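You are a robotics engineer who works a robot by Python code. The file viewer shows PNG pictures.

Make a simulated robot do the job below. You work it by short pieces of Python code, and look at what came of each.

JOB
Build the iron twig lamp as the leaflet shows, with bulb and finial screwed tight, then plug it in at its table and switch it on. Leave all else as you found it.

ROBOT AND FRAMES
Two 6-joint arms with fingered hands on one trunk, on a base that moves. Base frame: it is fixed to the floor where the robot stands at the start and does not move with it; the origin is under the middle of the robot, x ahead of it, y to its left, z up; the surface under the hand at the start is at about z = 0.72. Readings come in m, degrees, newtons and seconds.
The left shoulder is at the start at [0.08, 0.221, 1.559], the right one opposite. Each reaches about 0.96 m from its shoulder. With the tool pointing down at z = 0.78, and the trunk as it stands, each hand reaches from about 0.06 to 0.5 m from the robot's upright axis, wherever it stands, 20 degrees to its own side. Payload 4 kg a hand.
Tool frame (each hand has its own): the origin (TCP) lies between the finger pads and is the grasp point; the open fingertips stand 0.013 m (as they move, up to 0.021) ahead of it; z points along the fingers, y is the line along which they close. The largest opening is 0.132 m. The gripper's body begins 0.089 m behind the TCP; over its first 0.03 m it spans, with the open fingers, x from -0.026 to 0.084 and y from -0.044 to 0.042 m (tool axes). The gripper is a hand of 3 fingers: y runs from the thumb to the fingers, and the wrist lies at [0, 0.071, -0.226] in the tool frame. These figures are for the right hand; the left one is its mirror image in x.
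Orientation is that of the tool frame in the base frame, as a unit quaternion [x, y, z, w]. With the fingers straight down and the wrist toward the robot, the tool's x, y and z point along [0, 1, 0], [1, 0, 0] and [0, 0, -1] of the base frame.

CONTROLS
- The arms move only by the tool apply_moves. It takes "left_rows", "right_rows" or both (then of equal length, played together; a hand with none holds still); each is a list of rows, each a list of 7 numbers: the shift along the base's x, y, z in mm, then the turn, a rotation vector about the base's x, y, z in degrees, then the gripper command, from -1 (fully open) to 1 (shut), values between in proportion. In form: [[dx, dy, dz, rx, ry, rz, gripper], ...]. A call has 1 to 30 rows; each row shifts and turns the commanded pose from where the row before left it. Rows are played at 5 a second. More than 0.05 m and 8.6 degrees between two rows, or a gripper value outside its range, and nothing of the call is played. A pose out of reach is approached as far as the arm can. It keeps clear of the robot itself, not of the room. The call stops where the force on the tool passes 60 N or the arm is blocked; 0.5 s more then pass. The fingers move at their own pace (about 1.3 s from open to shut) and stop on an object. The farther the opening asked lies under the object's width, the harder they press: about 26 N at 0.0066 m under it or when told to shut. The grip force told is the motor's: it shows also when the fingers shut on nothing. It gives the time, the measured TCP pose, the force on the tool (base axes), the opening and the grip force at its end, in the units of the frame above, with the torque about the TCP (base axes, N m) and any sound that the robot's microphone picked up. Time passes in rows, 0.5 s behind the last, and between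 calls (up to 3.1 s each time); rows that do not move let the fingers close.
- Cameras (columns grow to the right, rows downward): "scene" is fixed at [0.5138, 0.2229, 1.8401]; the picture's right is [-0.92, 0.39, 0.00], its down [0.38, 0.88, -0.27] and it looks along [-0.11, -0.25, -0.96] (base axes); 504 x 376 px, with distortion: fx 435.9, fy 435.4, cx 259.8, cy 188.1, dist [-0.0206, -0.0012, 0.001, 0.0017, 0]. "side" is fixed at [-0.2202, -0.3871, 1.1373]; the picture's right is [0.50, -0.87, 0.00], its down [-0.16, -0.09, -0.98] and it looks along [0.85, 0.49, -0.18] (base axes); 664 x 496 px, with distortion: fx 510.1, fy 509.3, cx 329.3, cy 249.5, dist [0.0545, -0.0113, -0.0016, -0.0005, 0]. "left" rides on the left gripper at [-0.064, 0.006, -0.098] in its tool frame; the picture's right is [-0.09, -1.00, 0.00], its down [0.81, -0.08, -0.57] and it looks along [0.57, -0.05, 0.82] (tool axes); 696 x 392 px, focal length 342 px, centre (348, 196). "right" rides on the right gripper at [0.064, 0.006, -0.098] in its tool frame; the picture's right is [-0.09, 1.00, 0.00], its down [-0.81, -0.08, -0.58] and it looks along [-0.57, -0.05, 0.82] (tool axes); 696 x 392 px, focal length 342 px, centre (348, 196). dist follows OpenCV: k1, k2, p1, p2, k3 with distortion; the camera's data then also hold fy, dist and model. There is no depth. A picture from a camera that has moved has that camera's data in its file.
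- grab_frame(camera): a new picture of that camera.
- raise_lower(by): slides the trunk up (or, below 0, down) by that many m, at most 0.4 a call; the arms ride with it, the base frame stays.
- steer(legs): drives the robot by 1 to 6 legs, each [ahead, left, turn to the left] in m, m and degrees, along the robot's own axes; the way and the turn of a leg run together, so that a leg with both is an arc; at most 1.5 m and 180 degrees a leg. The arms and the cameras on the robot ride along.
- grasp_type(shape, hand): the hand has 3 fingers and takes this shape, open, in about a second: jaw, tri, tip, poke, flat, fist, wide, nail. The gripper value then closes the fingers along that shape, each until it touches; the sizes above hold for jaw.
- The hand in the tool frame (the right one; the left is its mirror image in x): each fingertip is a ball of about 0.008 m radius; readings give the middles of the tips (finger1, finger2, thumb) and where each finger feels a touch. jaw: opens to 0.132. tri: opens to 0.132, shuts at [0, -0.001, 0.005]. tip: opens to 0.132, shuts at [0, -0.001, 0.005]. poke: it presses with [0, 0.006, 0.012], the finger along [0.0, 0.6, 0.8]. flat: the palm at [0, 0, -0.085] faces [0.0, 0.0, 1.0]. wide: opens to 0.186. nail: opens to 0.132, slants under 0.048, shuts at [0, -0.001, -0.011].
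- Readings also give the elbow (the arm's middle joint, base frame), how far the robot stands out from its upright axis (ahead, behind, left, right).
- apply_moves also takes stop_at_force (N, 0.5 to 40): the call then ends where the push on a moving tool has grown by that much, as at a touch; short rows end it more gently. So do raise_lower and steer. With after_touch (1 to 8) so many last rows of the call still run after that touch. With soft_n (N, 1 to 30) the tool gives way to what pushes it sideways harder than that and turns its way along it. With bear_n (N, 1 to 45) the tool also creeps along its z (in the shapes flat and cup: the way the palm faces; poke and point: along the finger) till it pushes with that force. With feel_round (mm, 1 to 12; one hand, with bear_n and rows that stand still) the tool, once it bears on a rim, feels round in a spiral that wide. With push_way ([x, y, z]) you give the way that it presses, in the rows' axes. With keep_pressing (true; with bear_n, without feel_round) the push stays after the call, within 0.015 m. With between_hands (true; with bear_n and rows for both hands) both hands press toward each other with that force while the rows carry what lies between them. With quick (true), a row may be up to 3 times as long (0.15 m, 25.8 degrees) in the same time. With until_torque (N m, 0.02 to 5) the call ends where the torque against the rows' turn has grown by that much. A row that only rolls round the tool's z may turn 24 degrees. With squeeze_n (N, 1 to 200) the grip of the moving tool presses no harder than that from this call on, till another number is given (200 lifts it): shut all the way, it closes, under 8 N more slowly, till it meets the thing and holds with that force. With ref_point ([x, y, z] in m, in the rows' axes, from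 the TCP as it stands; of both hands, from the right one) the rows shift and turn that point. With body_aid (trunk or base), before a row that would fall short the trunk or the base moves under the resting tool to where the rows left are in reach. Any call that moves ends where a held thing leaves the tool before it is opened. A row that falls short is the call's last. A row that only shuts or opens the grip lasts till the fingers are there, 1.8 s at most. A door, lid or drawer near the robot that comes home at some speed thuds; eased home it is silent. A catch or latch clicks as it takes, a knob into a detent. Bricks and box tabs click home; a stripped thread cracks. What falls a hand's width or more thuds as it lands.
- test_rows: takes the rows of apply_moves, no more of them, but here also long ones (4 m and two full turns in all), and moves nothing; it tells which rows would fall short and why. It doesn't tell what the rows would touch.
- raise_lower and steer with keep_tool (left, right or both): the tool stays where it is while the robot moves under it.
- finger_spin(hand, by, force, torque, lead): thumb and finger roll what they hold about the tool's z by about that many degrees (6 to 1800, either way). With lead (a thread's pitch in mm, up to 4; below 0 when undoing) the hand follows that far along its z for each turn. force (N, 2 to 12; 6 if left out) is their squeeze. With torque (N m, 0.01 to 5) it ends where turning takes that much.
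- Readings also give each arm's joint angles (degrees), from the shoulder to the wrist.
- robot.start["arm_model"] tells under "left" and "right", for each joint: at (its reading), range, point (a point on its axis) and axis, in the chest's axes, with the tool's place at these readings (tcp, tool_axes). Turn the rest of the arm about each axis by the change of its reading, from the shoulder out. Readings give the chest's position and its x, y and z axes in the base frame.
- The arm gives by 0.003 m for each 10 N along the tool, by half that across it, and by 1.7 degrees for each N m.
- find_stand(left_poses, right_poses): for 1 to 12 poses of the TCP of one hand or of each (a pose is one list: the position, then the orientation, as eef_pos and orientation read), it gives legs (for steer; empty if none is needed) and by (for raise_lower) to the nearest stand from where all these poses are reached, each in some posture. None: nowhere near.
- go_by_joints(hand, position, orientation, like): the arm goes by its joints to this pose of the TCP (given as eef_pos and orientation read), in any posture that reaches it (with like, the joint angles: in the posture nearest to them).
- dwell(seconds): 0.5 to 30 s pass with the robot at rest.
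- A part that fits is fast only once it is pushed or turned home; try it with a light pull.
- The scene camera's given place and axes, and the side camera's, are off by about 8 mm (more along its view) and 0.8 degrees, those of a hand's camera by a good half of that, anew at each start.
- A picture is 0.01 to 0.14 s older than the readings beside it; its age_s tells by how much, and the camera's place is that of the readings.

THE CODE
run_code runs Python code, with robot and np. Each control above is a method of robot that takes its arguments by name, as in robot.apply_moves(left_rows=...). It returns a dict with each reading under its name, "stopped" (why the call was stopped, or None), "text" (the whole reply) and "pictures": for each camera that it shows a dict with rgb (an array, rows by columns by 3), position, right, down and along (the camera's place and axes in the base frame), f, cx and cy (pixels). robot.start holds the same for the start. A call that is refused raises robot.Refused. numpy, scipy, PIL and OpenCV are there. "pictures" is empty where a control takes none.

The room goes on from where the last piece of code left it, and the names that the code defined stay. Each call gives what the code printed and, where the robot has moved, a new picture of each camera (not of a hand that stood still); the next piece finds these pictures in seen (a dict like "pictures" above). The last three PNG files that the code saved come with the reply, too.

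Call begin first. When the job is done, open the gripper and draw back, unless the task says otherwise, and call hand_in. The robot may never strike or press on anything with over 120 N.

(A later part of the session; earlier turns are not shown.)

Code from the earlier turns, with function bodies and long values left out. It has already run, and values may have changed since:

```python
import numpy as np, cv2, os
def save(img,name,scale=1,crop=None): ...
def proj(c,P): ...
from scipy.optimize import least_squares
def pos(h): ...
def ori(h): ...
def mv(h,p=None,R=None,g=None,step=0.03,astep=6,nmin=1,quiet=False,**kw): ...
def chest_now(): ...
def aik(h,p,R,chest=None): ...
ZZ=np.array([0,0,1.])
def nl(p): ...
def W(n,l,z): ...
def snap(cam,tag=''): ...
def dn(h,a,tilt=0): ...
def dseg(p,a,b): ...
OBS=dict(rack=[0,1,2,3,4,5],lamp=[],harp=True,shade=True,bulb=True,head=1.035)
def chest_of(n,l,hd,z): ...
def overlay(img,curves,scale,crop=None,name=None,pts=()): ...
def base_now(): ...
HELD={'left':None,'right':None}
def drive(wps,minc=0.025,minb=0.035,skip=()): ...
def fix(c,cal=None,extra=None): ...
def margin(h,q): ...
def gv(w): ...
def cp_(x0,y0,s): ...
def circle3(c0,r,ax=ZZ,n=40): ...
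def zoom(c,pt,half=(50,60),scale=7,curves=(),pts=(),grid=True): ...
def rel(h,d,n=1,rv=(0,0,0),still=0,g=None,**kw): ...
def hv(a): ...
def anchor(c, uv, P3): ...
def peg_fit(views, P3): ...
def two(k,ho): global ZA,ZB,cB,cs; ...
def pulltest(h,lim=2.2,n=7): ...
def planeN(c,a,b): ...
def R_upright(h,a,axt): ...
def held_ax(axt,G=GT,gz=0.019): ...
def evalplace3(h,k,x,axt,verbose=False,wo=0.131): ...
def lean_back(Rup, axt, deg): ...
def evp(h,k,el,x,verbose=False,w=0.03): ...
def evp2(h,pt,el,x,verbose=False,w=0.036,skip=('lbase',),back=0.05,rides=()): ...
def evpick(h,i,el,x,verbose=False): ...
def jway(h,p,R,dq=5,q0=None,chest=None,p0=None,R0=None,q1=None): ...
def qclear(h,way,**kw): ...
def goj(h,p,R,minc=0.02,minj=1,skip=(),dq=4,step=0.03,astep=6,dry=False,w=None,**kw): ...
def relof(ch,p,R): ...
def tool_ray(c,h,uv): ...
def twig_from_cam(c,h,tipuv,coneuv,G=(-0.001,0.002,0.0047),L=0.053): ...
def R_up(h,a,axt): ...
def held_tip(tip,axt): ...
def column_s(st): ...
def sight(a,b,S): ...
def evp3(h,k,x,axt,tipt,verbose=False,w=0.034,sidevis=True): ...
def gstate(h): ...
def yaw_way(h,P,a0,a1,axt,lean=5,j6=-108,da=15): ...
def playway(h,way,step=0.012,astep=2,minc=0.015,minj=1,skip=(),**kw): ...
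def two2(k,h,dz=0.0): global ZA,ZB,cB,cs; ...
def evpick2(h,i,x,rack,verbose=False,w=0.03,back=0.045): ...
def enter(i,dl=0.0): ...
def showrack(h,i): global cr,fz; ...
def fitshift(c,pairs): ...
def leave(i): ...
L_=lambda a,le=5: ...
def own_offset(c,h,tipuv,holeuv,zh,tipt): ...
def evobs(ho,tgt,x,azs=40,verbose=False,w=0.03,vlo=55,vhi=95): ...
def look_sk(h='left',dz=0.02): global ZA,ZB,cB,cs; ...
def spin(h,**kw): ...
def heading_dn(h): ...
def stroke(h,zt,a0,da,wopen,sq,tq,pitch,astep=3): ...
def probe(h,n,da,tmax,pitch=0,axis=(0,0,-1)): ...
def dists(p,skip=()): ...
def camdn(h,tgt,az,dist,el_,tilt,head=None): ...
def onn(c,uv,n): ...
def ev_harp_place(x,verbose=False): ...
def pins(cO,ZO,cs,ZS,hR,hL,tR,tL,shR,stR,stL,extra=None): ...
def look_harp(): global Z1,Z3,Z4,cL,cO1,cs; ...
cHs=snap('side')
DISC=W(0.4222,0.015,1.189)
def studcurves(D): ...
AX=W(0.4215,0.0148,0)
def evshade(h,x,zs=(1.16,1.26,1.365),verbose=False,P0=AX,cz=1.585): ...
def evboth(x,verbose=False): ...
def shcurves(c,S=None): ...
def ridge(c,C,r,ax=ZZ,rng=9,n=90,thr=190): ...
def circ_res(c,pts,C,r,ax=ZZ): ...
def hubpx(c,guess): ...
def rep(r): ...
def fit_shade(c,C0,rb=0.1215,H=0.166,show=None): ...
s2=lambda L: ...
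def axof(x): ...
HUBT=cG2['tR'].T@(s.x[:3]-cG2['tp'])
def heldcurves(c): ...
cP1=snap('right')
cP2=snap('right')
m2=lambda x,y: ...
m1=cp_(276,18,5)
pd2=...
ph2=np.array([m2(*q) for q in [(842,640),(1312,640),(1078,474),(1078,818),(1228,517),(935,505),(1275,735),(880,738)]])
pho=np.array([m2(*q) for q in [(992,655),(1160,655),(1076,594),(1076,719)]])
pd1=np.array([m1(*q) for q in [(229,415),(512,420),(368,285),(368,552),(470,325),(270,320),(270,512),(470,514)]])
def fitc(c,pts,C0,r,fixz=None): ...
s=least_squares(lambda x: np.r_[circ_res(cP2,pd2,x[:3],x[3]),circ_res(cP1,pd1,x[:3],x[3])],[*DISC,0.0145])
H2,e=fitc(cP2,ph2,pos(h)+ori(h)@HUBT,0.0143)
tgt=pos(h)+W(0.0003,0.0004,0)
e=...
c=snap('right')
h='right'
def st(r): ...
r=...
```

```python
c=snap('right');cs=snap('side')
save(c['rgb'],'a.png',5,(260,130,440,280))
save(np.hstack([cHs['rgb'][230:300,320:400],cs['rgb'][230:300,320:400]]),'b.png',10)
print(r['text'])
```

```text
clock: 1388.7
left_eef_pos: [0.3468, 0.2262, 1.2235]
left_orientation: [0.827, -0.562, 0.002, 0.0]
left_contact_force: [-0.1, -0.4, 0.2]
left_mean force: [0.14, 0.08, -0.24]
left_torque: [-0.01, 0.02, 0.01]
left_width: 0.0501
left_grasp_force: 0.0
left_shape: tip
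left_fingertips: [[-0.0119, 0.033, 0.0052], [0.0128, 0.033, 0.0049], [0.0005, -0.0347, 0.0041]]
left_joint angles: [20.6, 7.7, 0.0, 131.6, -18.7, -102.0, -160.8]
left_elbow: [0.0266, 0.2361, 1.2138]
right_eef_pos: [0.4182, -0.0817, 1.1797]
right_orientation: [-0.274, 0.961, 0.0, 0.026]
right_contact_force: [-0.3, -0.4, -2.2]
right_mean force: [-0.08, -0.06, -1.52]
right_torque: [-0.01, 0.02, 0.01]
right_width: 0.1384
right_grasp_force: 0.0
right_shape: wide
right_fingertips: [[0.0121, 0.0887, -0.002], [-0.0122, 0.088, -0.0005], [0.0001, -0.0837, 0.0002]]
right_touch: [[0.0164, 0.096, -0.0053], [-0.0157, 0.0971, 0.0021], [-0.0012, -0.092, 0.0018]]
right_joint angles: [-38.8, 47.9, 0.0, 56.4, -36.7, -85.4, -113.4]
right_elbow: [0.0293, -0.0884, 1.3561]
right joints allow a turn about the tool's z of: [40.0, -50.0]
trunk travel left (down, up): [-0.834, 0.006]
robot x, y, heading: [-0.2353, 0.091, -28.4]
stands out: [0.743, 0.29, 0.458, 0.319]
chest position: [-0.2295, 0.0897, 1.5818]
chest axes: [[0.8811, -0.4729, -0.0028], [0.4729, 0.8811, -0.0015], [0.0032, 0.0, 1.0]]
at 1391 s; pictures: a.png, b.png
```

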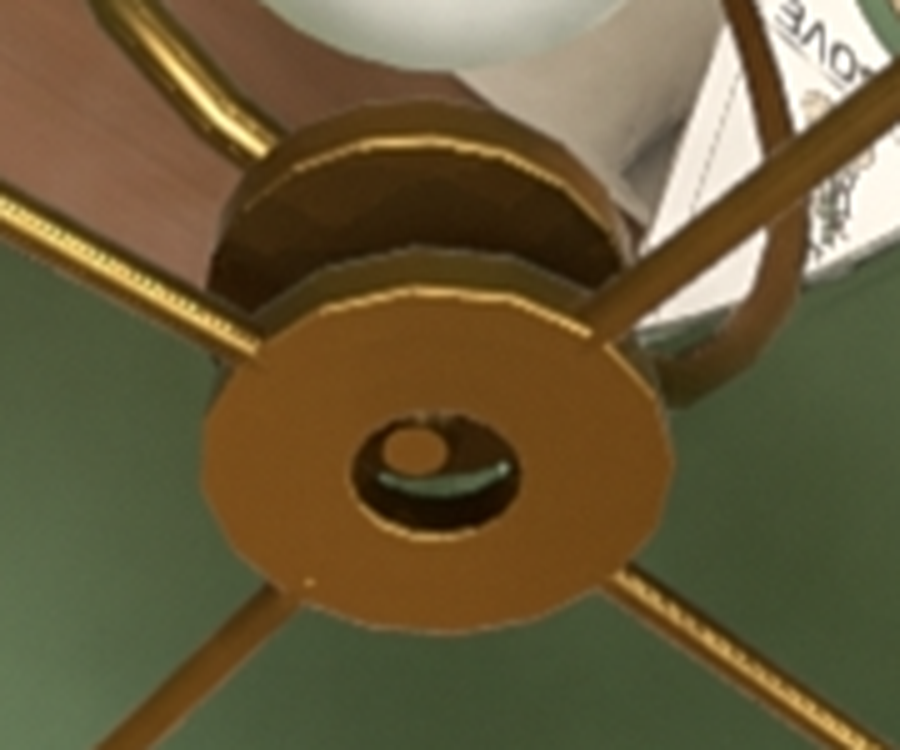

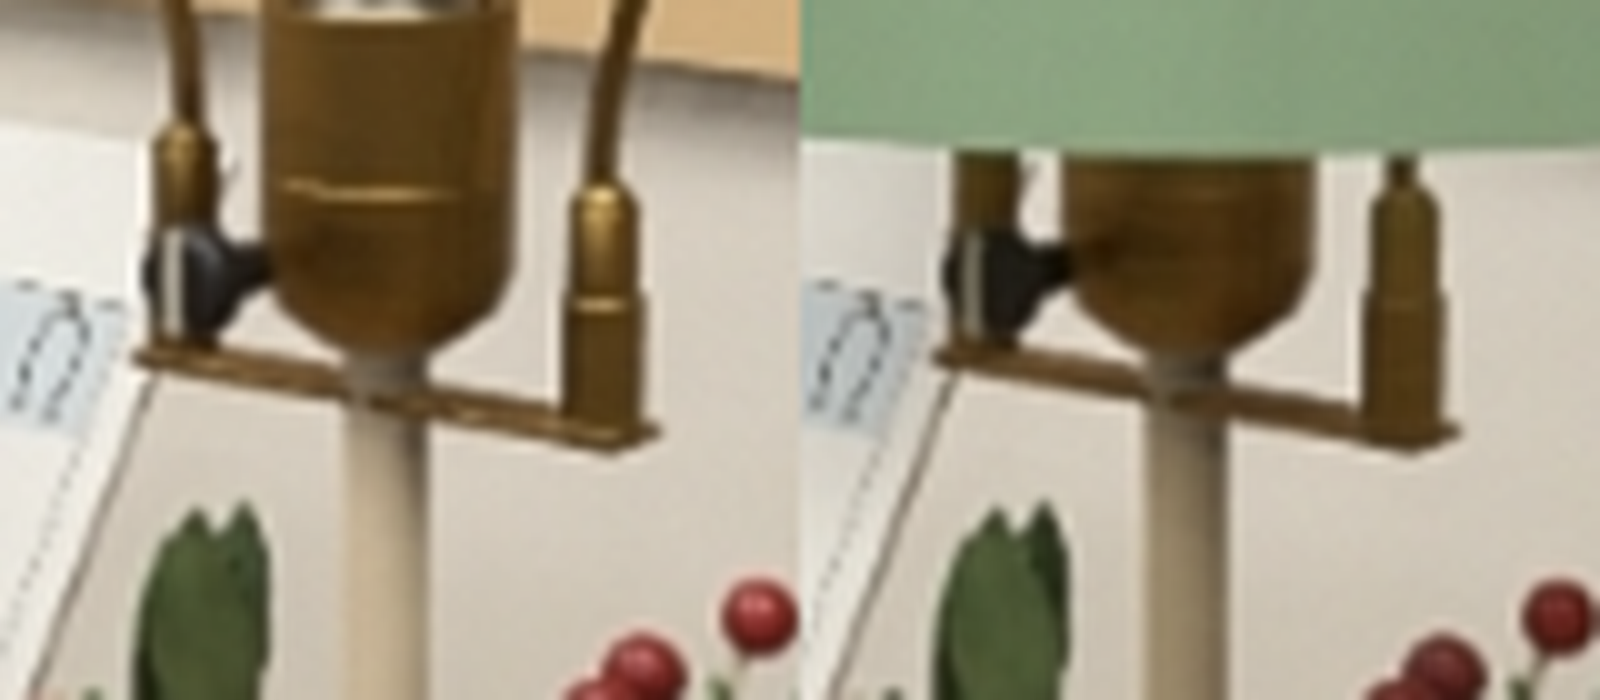

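```python
h='right'
d=-0.8*ori(h)[:,1]*[1,1,0]
r=rel(h,d+[0,0,-1.5],1,still=3,quiet=True);F=st(r)
for i in range(10):
    r=rel(h,(0,0,-1.5),1,still=3,quiet=True);F=st(r)
    if F[2]>1.0 or np.hypot(*F[:2])>2: break
c=snap('right');save(c['rgb'],'a.png',5,(260,130,440,280))
```

```text
hub [0.4239 0.0146 1.2028] F nl [ 0.13  0.02 -1.16] T [-0.    0.02 -0.03] None None
hub [0.4221 0.015  1.2017] F nl [-0.    0.02 -1.54] T [-0.    0.01  0.02] None None
hub [0.4221 0.0159 1.2009] F nl [-0.02  0.22 -1.18] T [-0.03  0.03  0.  ] None None
hub [0.4224 0.0149 1.2   ] F nl [-0.26 -0.14 -1.58] T [-0.01 -0.    0.02] None None
hub [0.4227 0.0152 1.1969] F nl [ 0.06 -0.14 -1.24] T [ 0.02  0.   -0.01] None None
hub [0.4228 0.0153 1.1961] F nl [-0.01 -0.15 -1.5 ] T [-0.04 -0.03 -0.02] None None
hub [0.4226 0.0149 1.1959] F nl [0.17 0.11 0.28] T [-0.02 -0.03  0.01] None None
hub [0.4219 0.0154 1.1931] F nl [-0.48 -0.31 -1.3 ] T [-0.01 -0.03 -0.02] None snap
hub [0.422  0.0159 1.1915] F nl [-1.83 -0.52 -0.81] T [ 0.02 -0.03  0.  ] None None
hub [0.4228 0.0133 1.1904] F nl [-0.72 -0.21 -0.9 ] T [ 0.   -0.02  0.03] None None
hub [0.4226 0.0134 1.1902] F nl [ 0.39 -0.77  2.03] T [-0.    0.05  0.01] None None
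at 1409 s; pictures: scene, right, side, a.png
```

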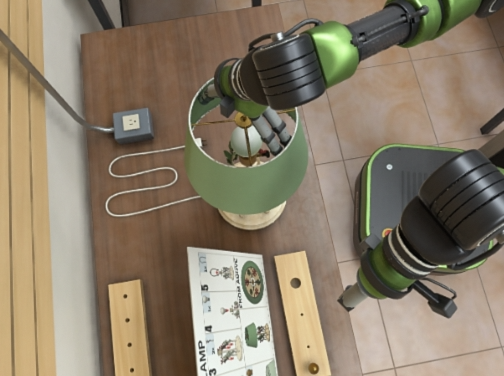

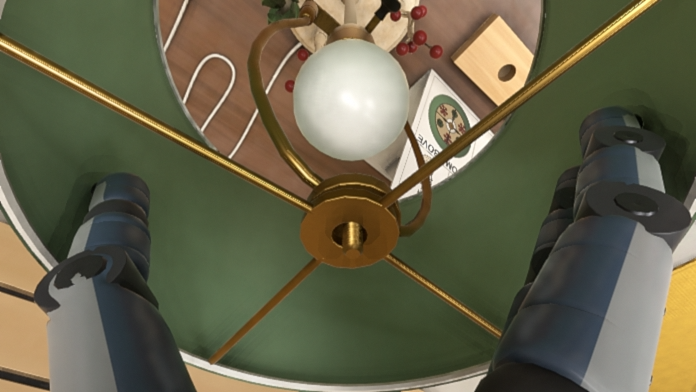

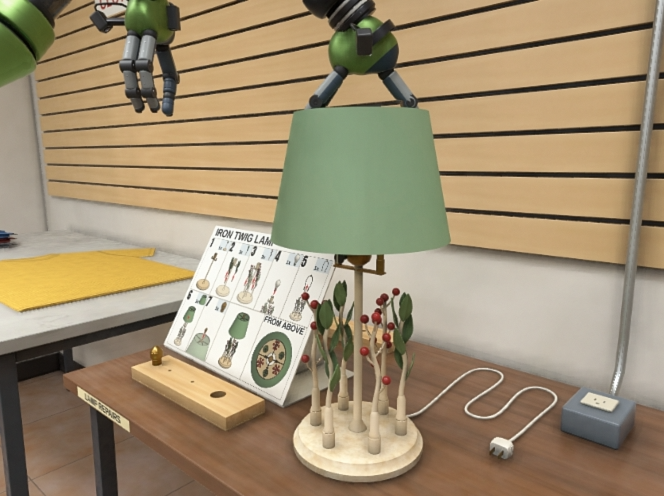

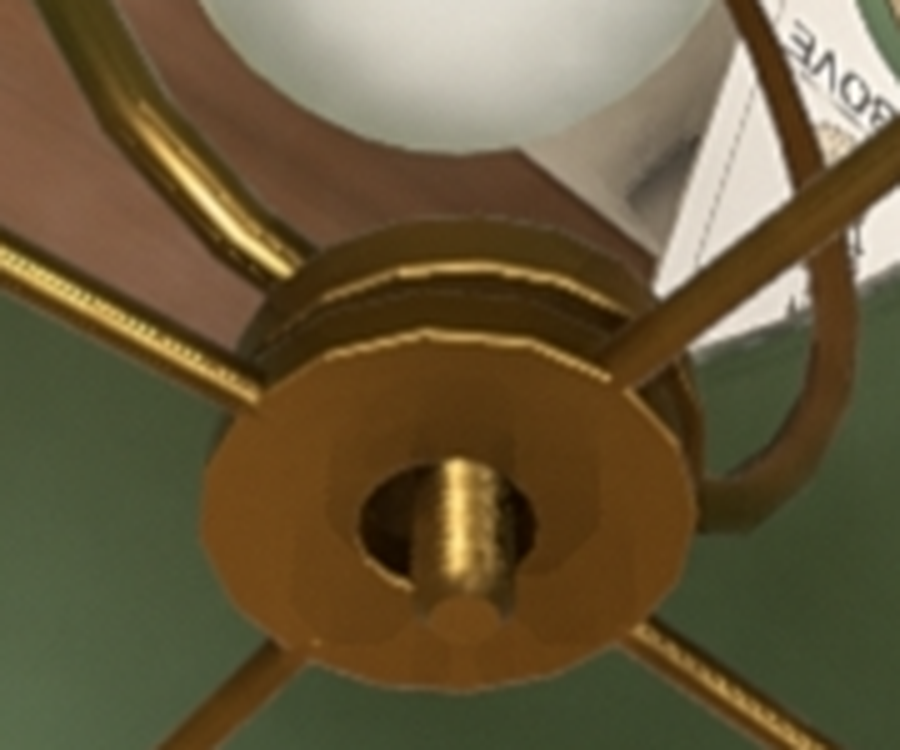

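```python
h='right'
d=-1.3*hv(45)+0.8*hv(135)
r=rel(h,d+[0,0,0.8],2,still=3,quiet=True);F=st(r)
c0=snap('right')
r=rel(h,(0,0,0),1,g=1-0.12/0.093,still=6,quiet=True);F=st(r);print(r['right_width'],r.get('right_touch'))
c1=snap('right')
save(np.hstack([c0['rgb'][130:290,260:440],c1['rgb'][130:290,260:440]]),'a.png',5)
```

```text
hub [0.4216 0.015  1.1894] F nl [ 0.78 -0.28  0.7 ] T [0.01 0.02 0.01] None None
hub [0.422  0.0151 1.1906] F nl [-0.14 -0.15 -0.06] T [0.03 0.02 0.01] None None
0.1207 None
at 1415 s; pictures: scene, right, side, a.png
```

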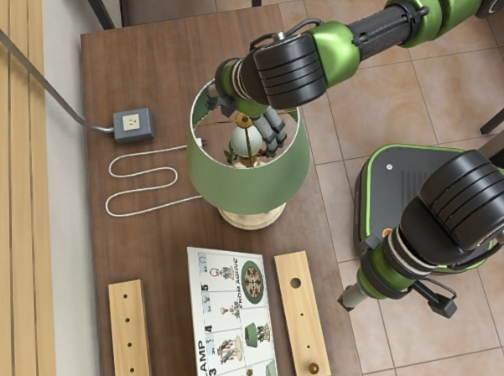

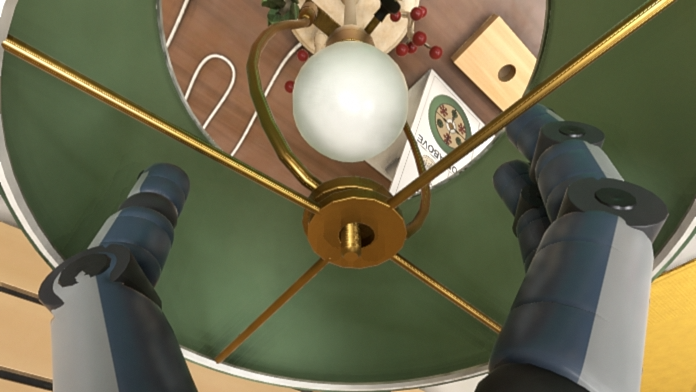

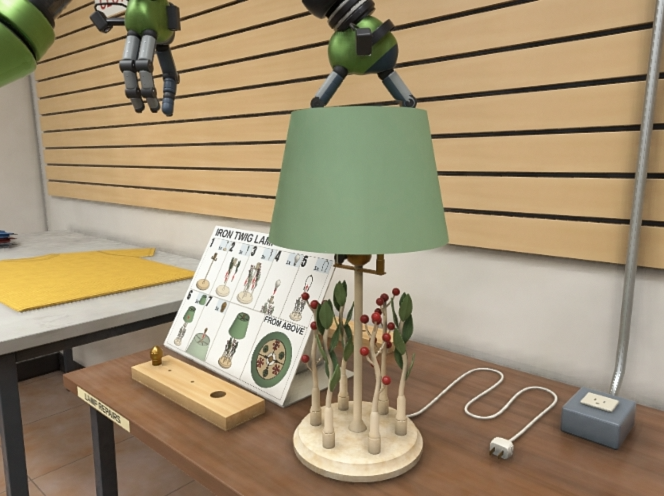

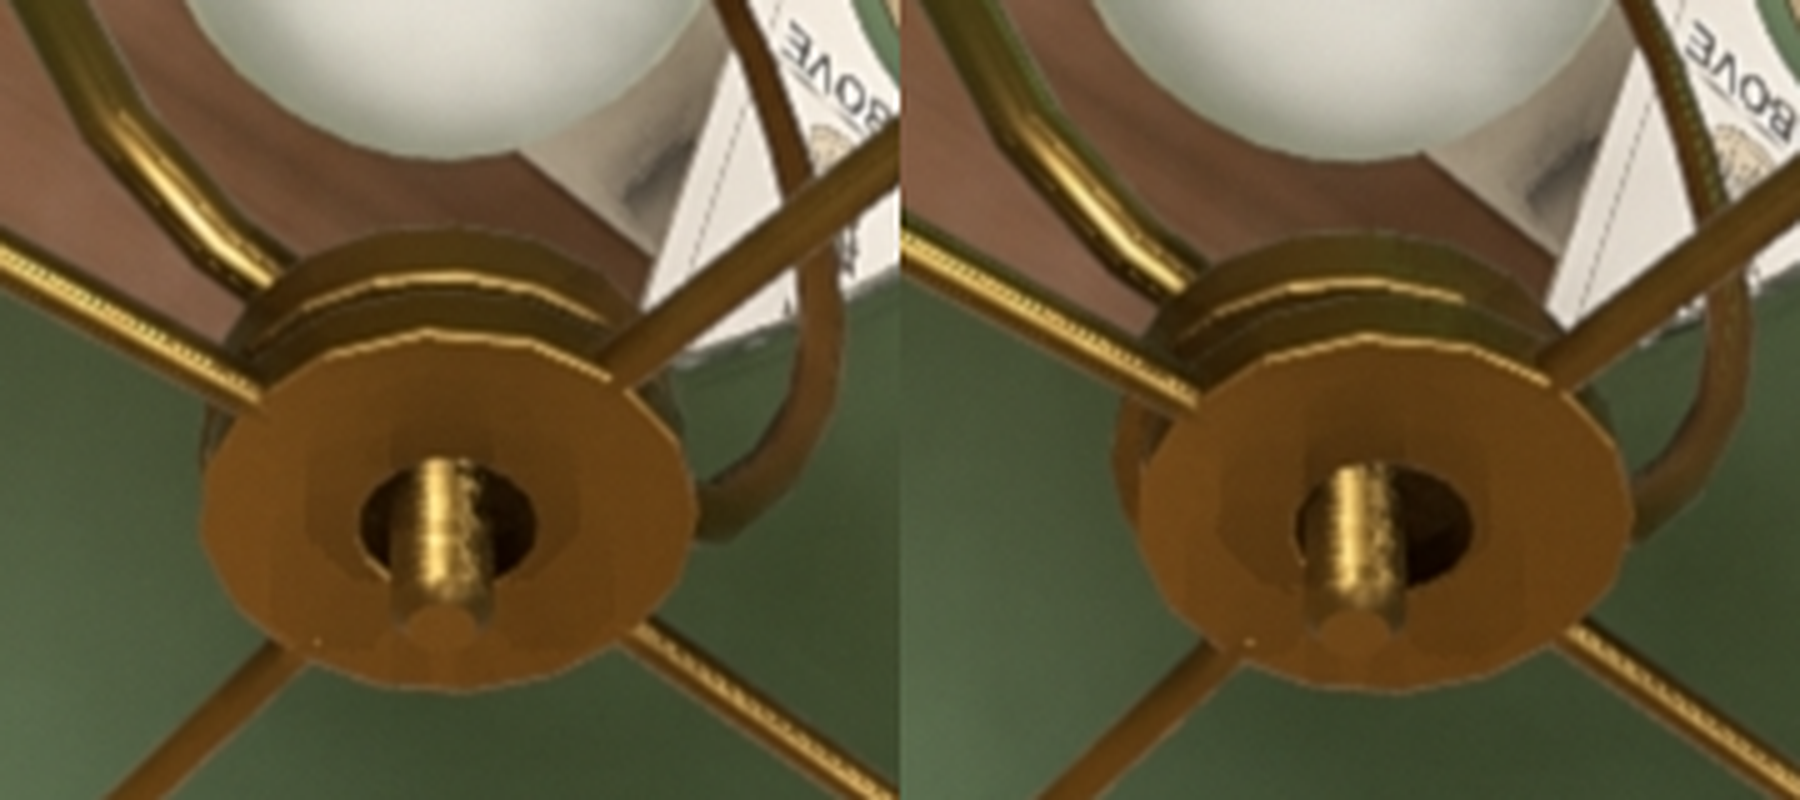

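```python
h='right'
HELD['right']=None
r=rel(h,(0,0,50),8,stop_at_force=3);cT0=snap('right')
r=rel(h,(0,0,45),5);cT1=snap('right');cTs=snap('side');cTc=snap('scene')
_dd3=dists
SHB=1.028
def dists(p,skip=()):
    D=_dd3(p,skip)
    if 'lshade' in D:
        r=np.linalg.norm(p[:,:2]-AX[:2],axis=1);q=np.c_[r,p[:,2],np.zeros(len(r))]
        D['lshade']=np.minimum(dseg(q,np.array([0,1.194,0]),np.array([.089,1.197,0])),dseg(q,np.array([.089,1.197,0]),np.array([.1245,SHB,0])))-0.002
    return D
OBS['lshade']=True
cf=fix(cTs)
save(overlay(cTs['rgb'],[proj(cf,circle3(AX+[0,0,z],r_,n=80)) for z,r_ in ((1.1965,0.0885),(SHB,0.1235))],5,(255,90,465,290)),'a.png')
im,m=zoom(cT1,AX+[0,0,1.193],(50,50),8,[proj(fix(cT1),circle3(AX+[0,0,z],r_)) for z,r_ in((1.193,0.0143),(1.202,0.002))]);save(im,'b.png')
```

```text
right pos [ 0.4165 -0.0823  1.215 ] F [-0.5, -0.2, 0.3] T [0.02, 0.0, 0.03] w 0.1204 gf 0.1 q [-38.7, 48.8, 0.0, 60.6, -36.5, -89.3, -116.4] stopped: None
right pos [ 0.4168 -0.0817  1.2589] F [0.0, -0.5, 0.2] T [-0.02, 0.02, 0.0] w 0.1204 gf 0.3 q [-38.7, 51.3, 0.0, 63.3, -36.6, -93.7, -119.5] stopped: None
crop origin 296 50 scale 8
at 1419 s; pictures: scene, right, side, a.png, b.png
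```

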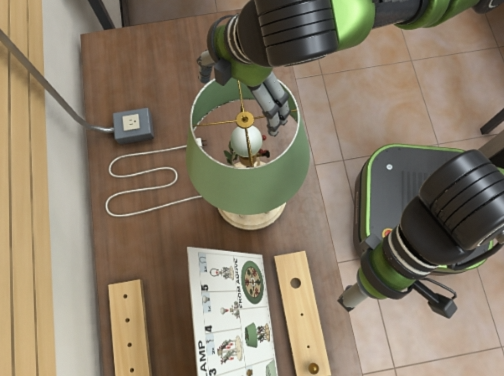

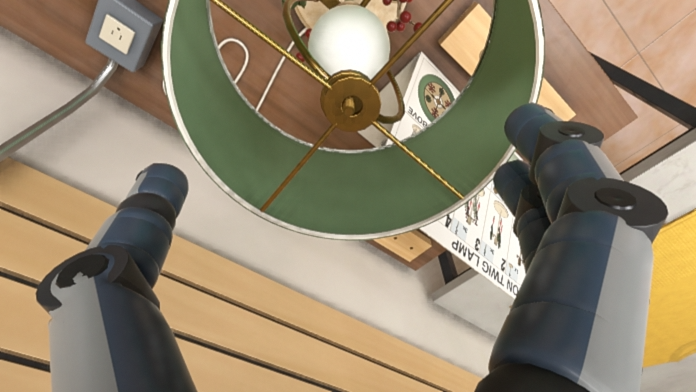

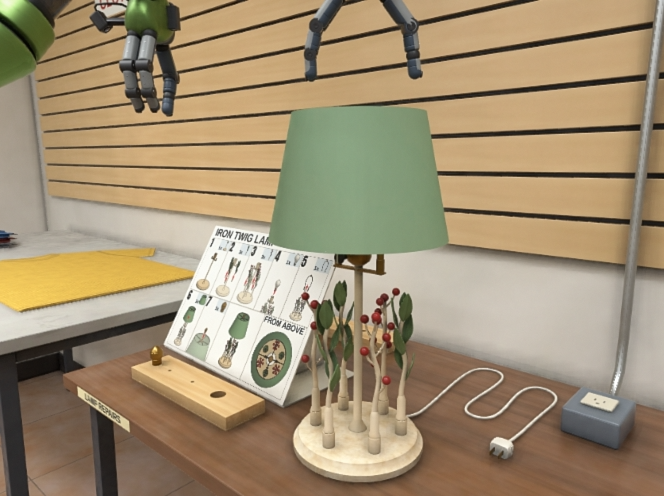

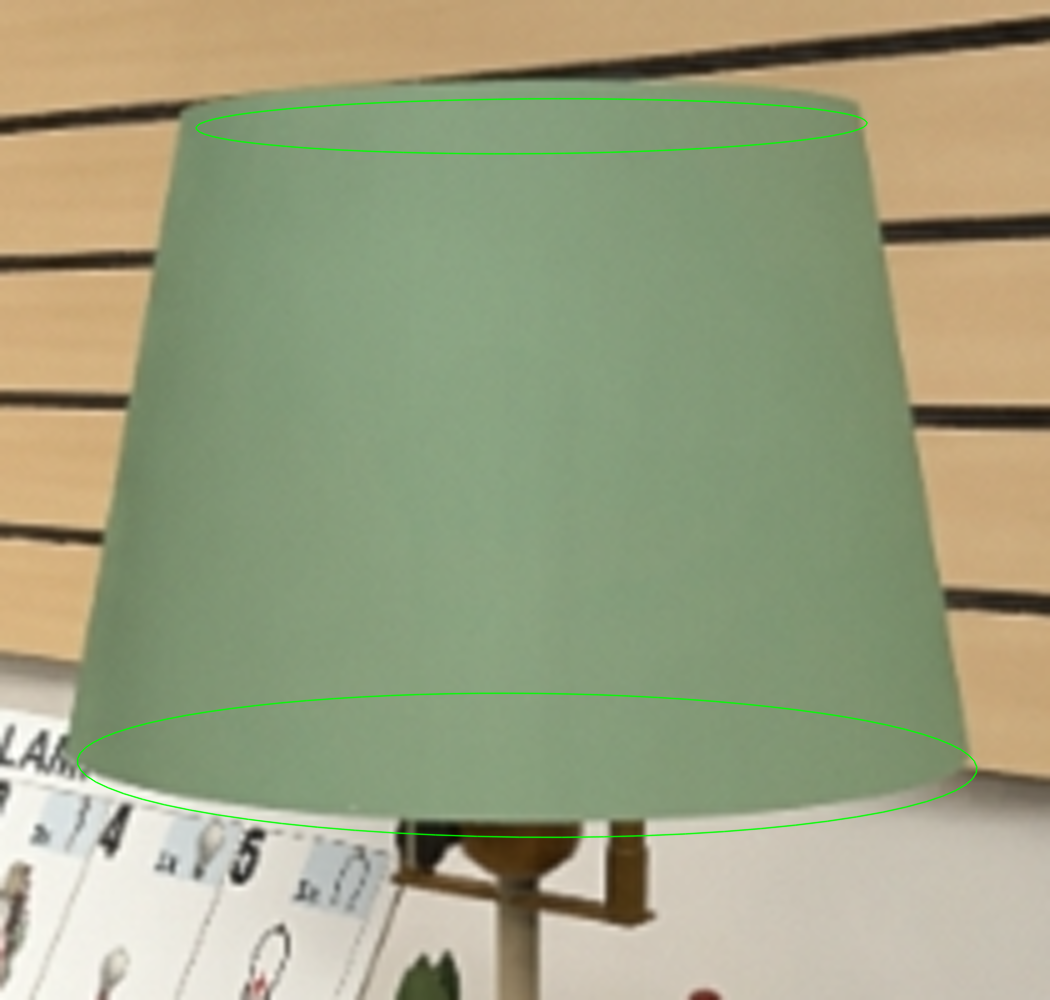

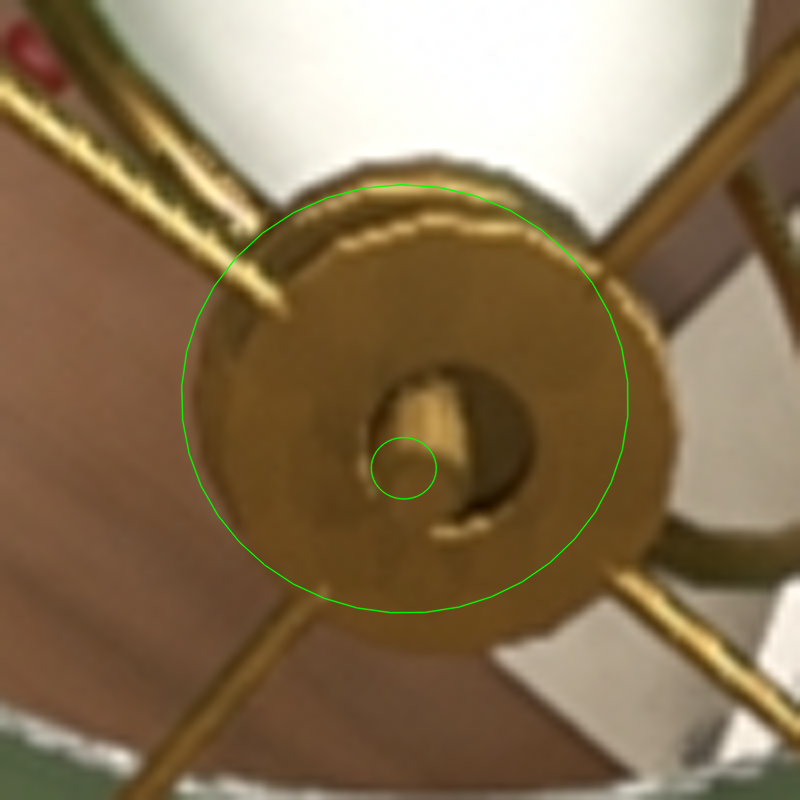

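```python
SHB=1.0315
def dists(p,skip=()):
    D=_dd3(p,skip)
    if 'lshade' in D:
        r=np.linalg.norm(p[:,:2]-AX[:2],axis=1);q=np.c_[r,p[:,2],np.zeros(len(r))]
        D['lshade']=np.minimum(dseg(q,np.array([0,1.192,0]),np.array([.088,1.199,0])),dseg(q,np.array([.088,1.199,0]),np.array([.1235,SHB+0.002,0])))-0.002
    return D
h='right'
r=playway(h,[(W(0.424,0.0,1.29),ori(h)),(W(0.38,-0.33,1.30),dn(h,40,10))],step=0.025)
FIN=W(0.349,0.4653,0)
def scan(h,p,heads,ch,tilt=0):
    o=[]
    for a in heads:
        s=[q for q in aik(h,p,dn(h,a,tilt),ch) if q[5]<0]
        o.append('%d:%s'%(a,'%.0f'%min(margin(h,s[0]),s[0][3]-12) if s else 'x'))
    return ' '.join(o)
n0,l0,h0=base_now()
for z in (1.21,1.25): print('lamp',z,scan('left',AX+[0,0,z],range(-130,31,10),chest_now()))
for cz in (1.45,1.40,1.34):
    for z in (0.77,0.85): print('fin',cz,z,scan('left',FIN+[0,0,z],range(-90,61,10),chest_of(n0,l0,h0,cz)))
```

```text
-> [ 0.424 -0.     1.29 ] q [ -37.   53.    0.   65.  -36.  -96. -123.] jm 19 jump 2 | body 0.149 ('other', 11) | fing 0.060 ('lshade', 0) 
  -> [ 0.38 -0.33  1.3 ] q [  -4.   40.    0.   93.  -18.  -95. -145.] jm 17 jump 2 | body 0.167 ('lshade', 3) | fing 0.076 ('lshade', 0)
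  clear 0.064 jm 17
right pos [ 0.2954 -0.4077  1.2995] F [0.1, -0.5, 0.8] T [-0.03, 0.0, -0.04] w 0.1204 gf 0.0 q [-4.3, 39.0, 0.0, 94.8, -17.7, -95.5, -145.1] stopped: None
lamp 1.21 -130:9 -120:-0 -110:-6 -100:3 -90:12 -80:21 -70:22 -60:18 -50:14 -40:9 -30:4 -20:-1 -10:-6 0:-11 10:-16 20:-21 30:-25
lamp 1.25 -130:8 -120:-1 -110:-7 -100:2 -90:10 -80:19 -70:17 -60:13 -50:9 -40:5 -30:0 -20:-5 -10:-10 0:-15 10:-20 20:-24 30:-29
fin 1.45 0.77 -90:36 -80:21 -70:4 -60:-3 -50:15 -40:30 -30:43 -20:44 -10:45 0:42 10:38 20:33 30:27 40:20 50:9 60:x
fin 1.45 0.85 -90:28 -80:16 -70:2 -60:-4 -50:10 -40:24 -30:36 -20:42 -10:42 0:37 10:31 20:25 30:20 40:15 50:11 60:7
fin 1.4 0.77 -90:31 -80:17 -70:3 -60:-3 -50:12 -40:26 -30:38 -20:42 -10:44 0:41 10:35 20:30 30:24 40:20 50:16 60:13
fin 1.4 0.85 -90:25 -80:13 -70:1 -60:-4 -50:9 -40:21 -30:32 -20:41 -10:35 0:30 10:24 20:19 30:13 40:8 50:3 60:-1
fin 1.34 0.77 -90:26 -80:14 -70:1 -60:-4 -50:9 -40:22 -30:33 -20:42 -10:38 0:33 10:27 20:21 30:16 40:11 50:6 60:2
fin 1.34 0.85 -90:22 -80:11 -70:-0 -60:-5 -50:7 -40:17 -30:28 -20:32 -10:28 0:22 10:17 20:11 30:6 40:1 50:-4 60:-9
at 1423 s; pictures: scene, right, side
```

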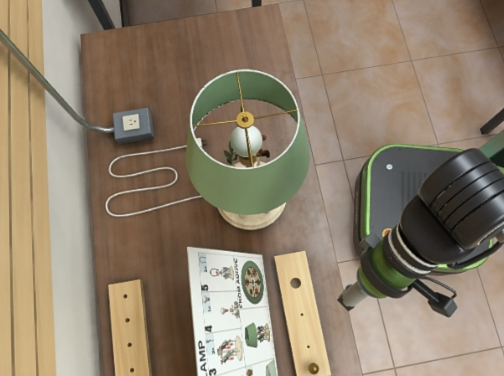

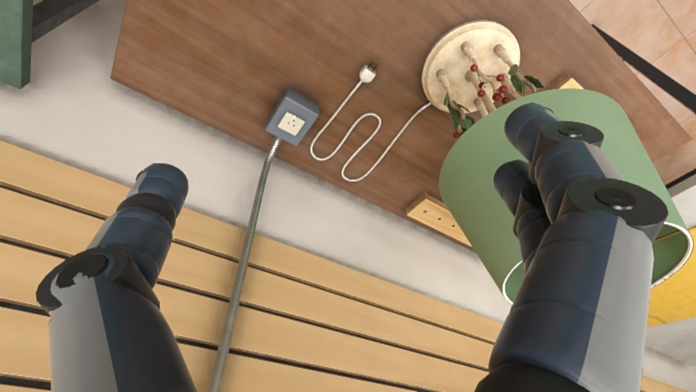

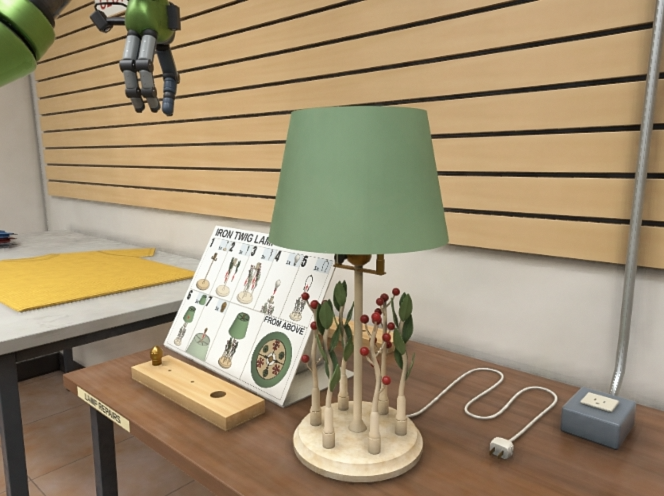

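```python
h='left'
drive([(*base_now(),-0.16)])
Rf=dn(h,-30,0)
r=playway(h,[(W(0.32,0.42,1.0),Rf),(FIN+[0,0,0.85],Rf)],step=0.02,astep=4)
cF0=snap('left')
r=playway(h,[(FIN+[0,0,0.81],Rf)],step=0.01)
cF1=snap('left');cFs=snap('side')
def fincurves(c,P,ax=ZZ): return [proj(fix(c),circle3(P+d*ax,r_,ax)) for d,r_ in ((0,0.008),(0.0205,0.012),(0.037,0.001))]
ims=[zoom(c,FIN+[0,0,0.762],(50,60),8,fincurves(c,FIN+[0,0,0.7445]))[0] for c in (cF0,cF1)]
save(np.hstack(ims),'a.png')
im,m=zoom(cFs,FIN+[0,0,0.762],(25,25),16,fincurves(cFs,FIN+[0,0,0.7445]));save(im,'b.png')
```

```text
drive [ -0.2497   0.0357 -15.4     -0.16  ] base 0.162 [('0.165', 'lshade', 0), ('0.179', 'lshade', 18), ('0.382', 'rear', 3)]
base [ -0.25    0.036 -15.4  ] chest z 1.4216
  -> [0.349 0.465 0.85 ] q [  38.   13.    0.   86.  -25.  -67. -139.] jm 25 jump 3 | body 0.154 ('leaflet', 1) | fing 0.093 ('partsboard', 0)
  clear 0.097 jm 12
left pos [0.4437 0.375  0.8491] F [0.5, -0.1, -0.6] T [-0.02, -0.01, 0.01] w 0.0501 gf 0.0 q [38.0, 12.3, 0.0, 86.2, -24.9, -66.8, -139.6] stopped: None
-> [0.349 0.465 0.81 ] q [  38.   13.    0.   78.  -27.  -60. -136.] jm 34 jump 3 | body 0.135 ('leaflet', 1) | fing 0.054 ('partsboard', 0)
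  clear 0.058 jm 34
left pos [0.4472 0.3752 0.8099] F [-0.2, -0.1, -0.1] T [0.01, -0.04, -0.03] w 0.0501 gf 0.1 q [38.0, 12.4, 0.0, 79.4, -26.2, -60.4, -136.1] stopped: None
crop origin 303 47 scale 8
crop origin 302 69 scale 8
crop origin 130 328 scale 16
at 1430 s; pictures: scene, right, left, side, a.png, b.png
```

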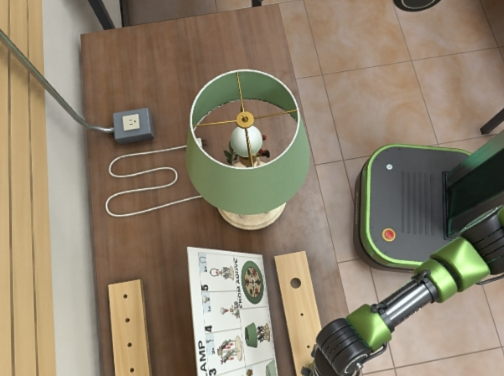

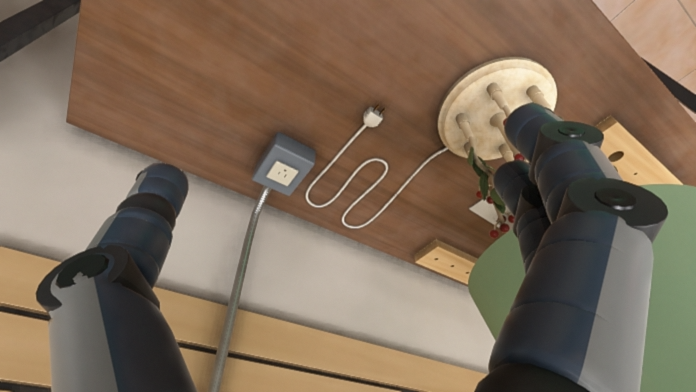

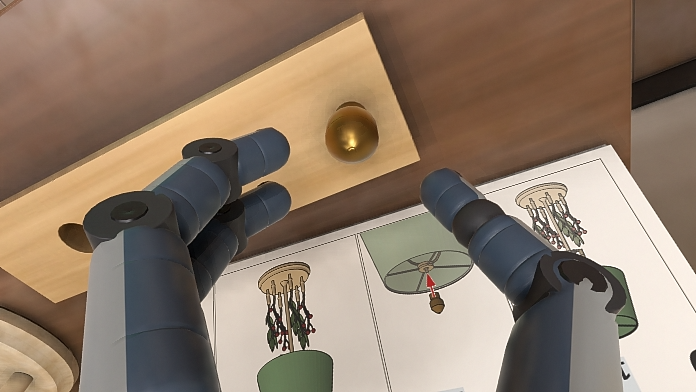

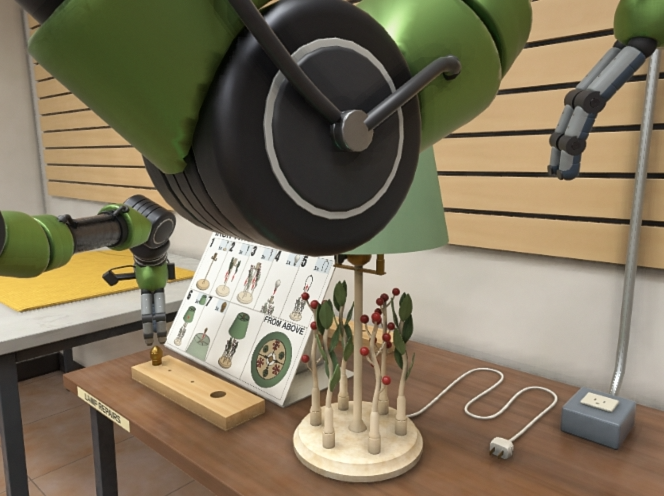

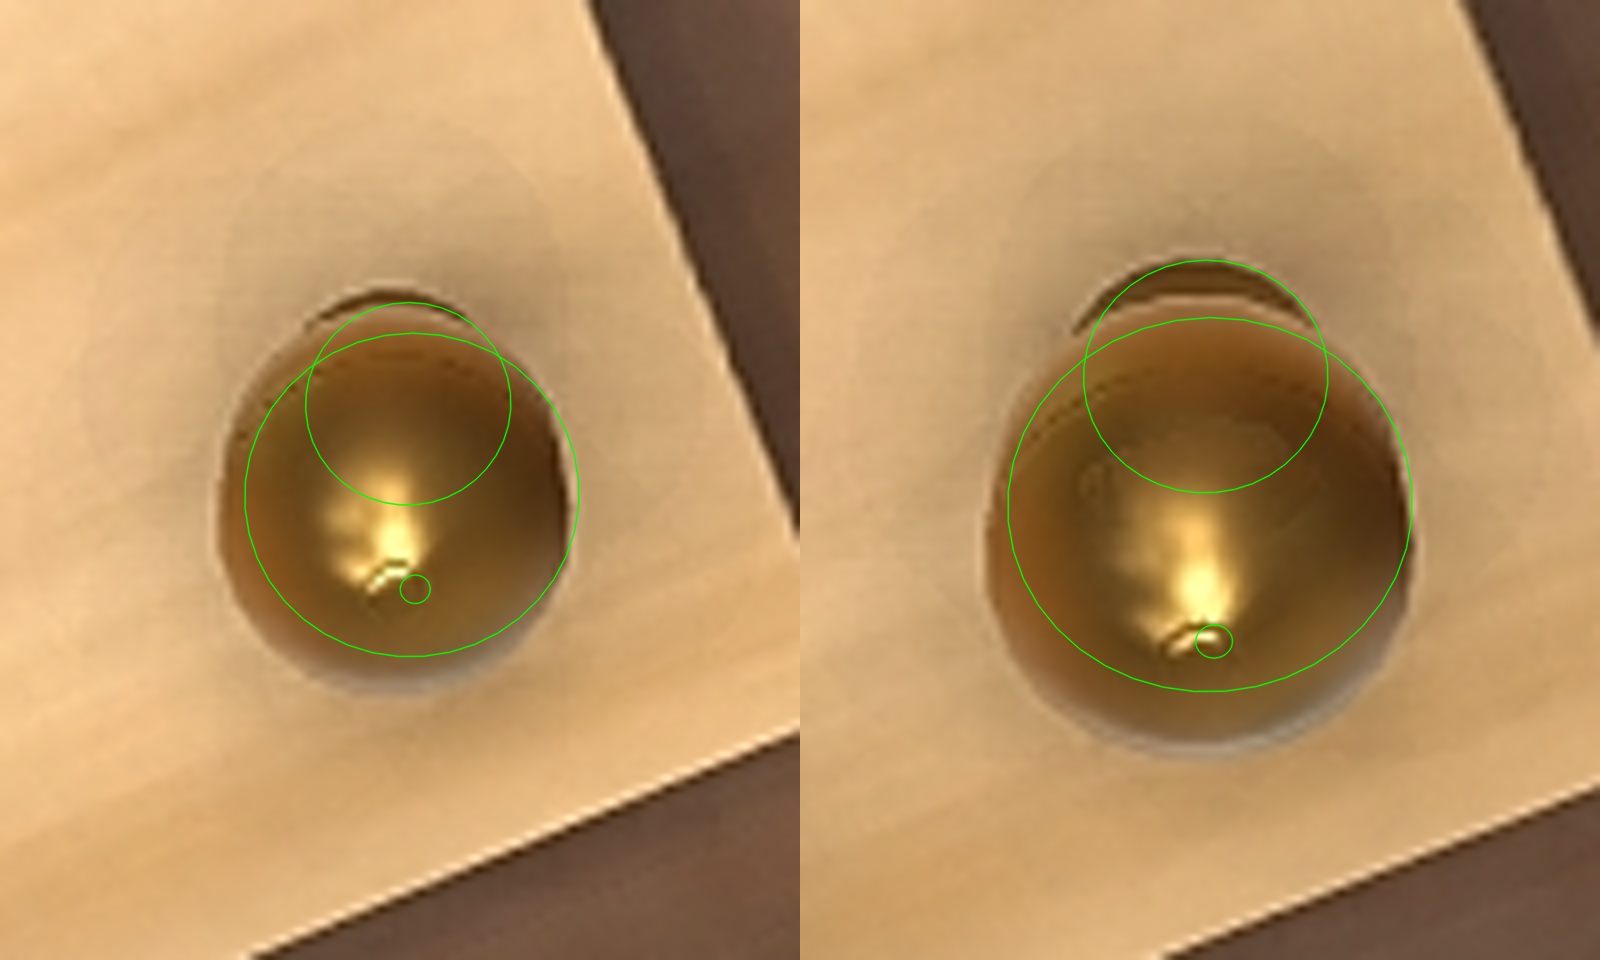

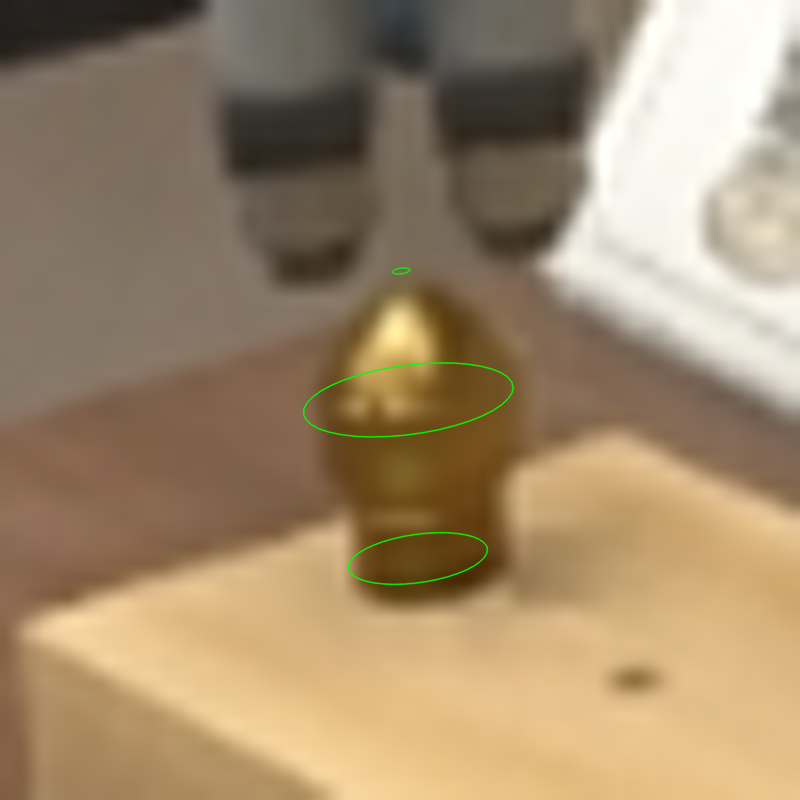

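```python
h='left'
yv=Rf[:,1]
pg=FIN+[0,0,0.7685]-0.0012*yv
r=mv(h,pg+[0,0,0.015],Rf,step=0.006,quiet=True)
r=mv(h,pg,Rf,step=0.004,stop_at_force=3);print(nl(pos(h)-pg)*1000)
e=(pg-pos(h))*1000
if np.linalg.norm(e)>1: r=rel(h,e,1,still=1,quiet=True);print(nl(pos(h)-pg)*1000)
cF2=snap('left')
r=rel(h,(0,0,0),1,g=gv(0.034),still=2,quiet=True)
r=rel(h,(0,0,0),1,g=1,still=4,squeeze_n=7);gstate(h);print(r['left_fingertips'],r.get('left_mean force'))
cF3=snap('left')
save(np.hstack([cF2['rgb'][110:270,260:450],cF3['rgb'][110:270,260:450]]),'a.png',5)
```

```text
left pos [0.4456 0.3773 0.7703] F [0.0, -0.1, -0.5] T [0.0, 0.0, 0.01] w 0.0501 gf 0.1 q [38.0, 13.2, 0.0, 71.5, -29.0, -54.4, -131.7] stopped: None
[-0.2947  1.5288  1.8   ]
[ 0.8973 -0.967  -0.1   ]
left pos [0.4461 0.3747 0.7682] F [-0.3, 0.2, 0.3] T [-0.02, 0.03, -0.06] w 0.017 gf 6.1 q [37.7, 13.3, 0.0, 71.0, -29.3, -54.1, -131.1] stopped: None
left 0.017 6.1 [[-0.0079, 0.0117, 0.0047], [0.008, 0.0109, 0.0054], [0.0001, -0.0113, 0.0037]]
[[-0.0121, 0.0173, 0.0047], [0.0115, 0.0152, 0.0048], [-0.0001, -0.0174, 0.0042]] [0.08, -0.04, 0.16]
at 1437 s; pictures: scene, left, side, a.png
```

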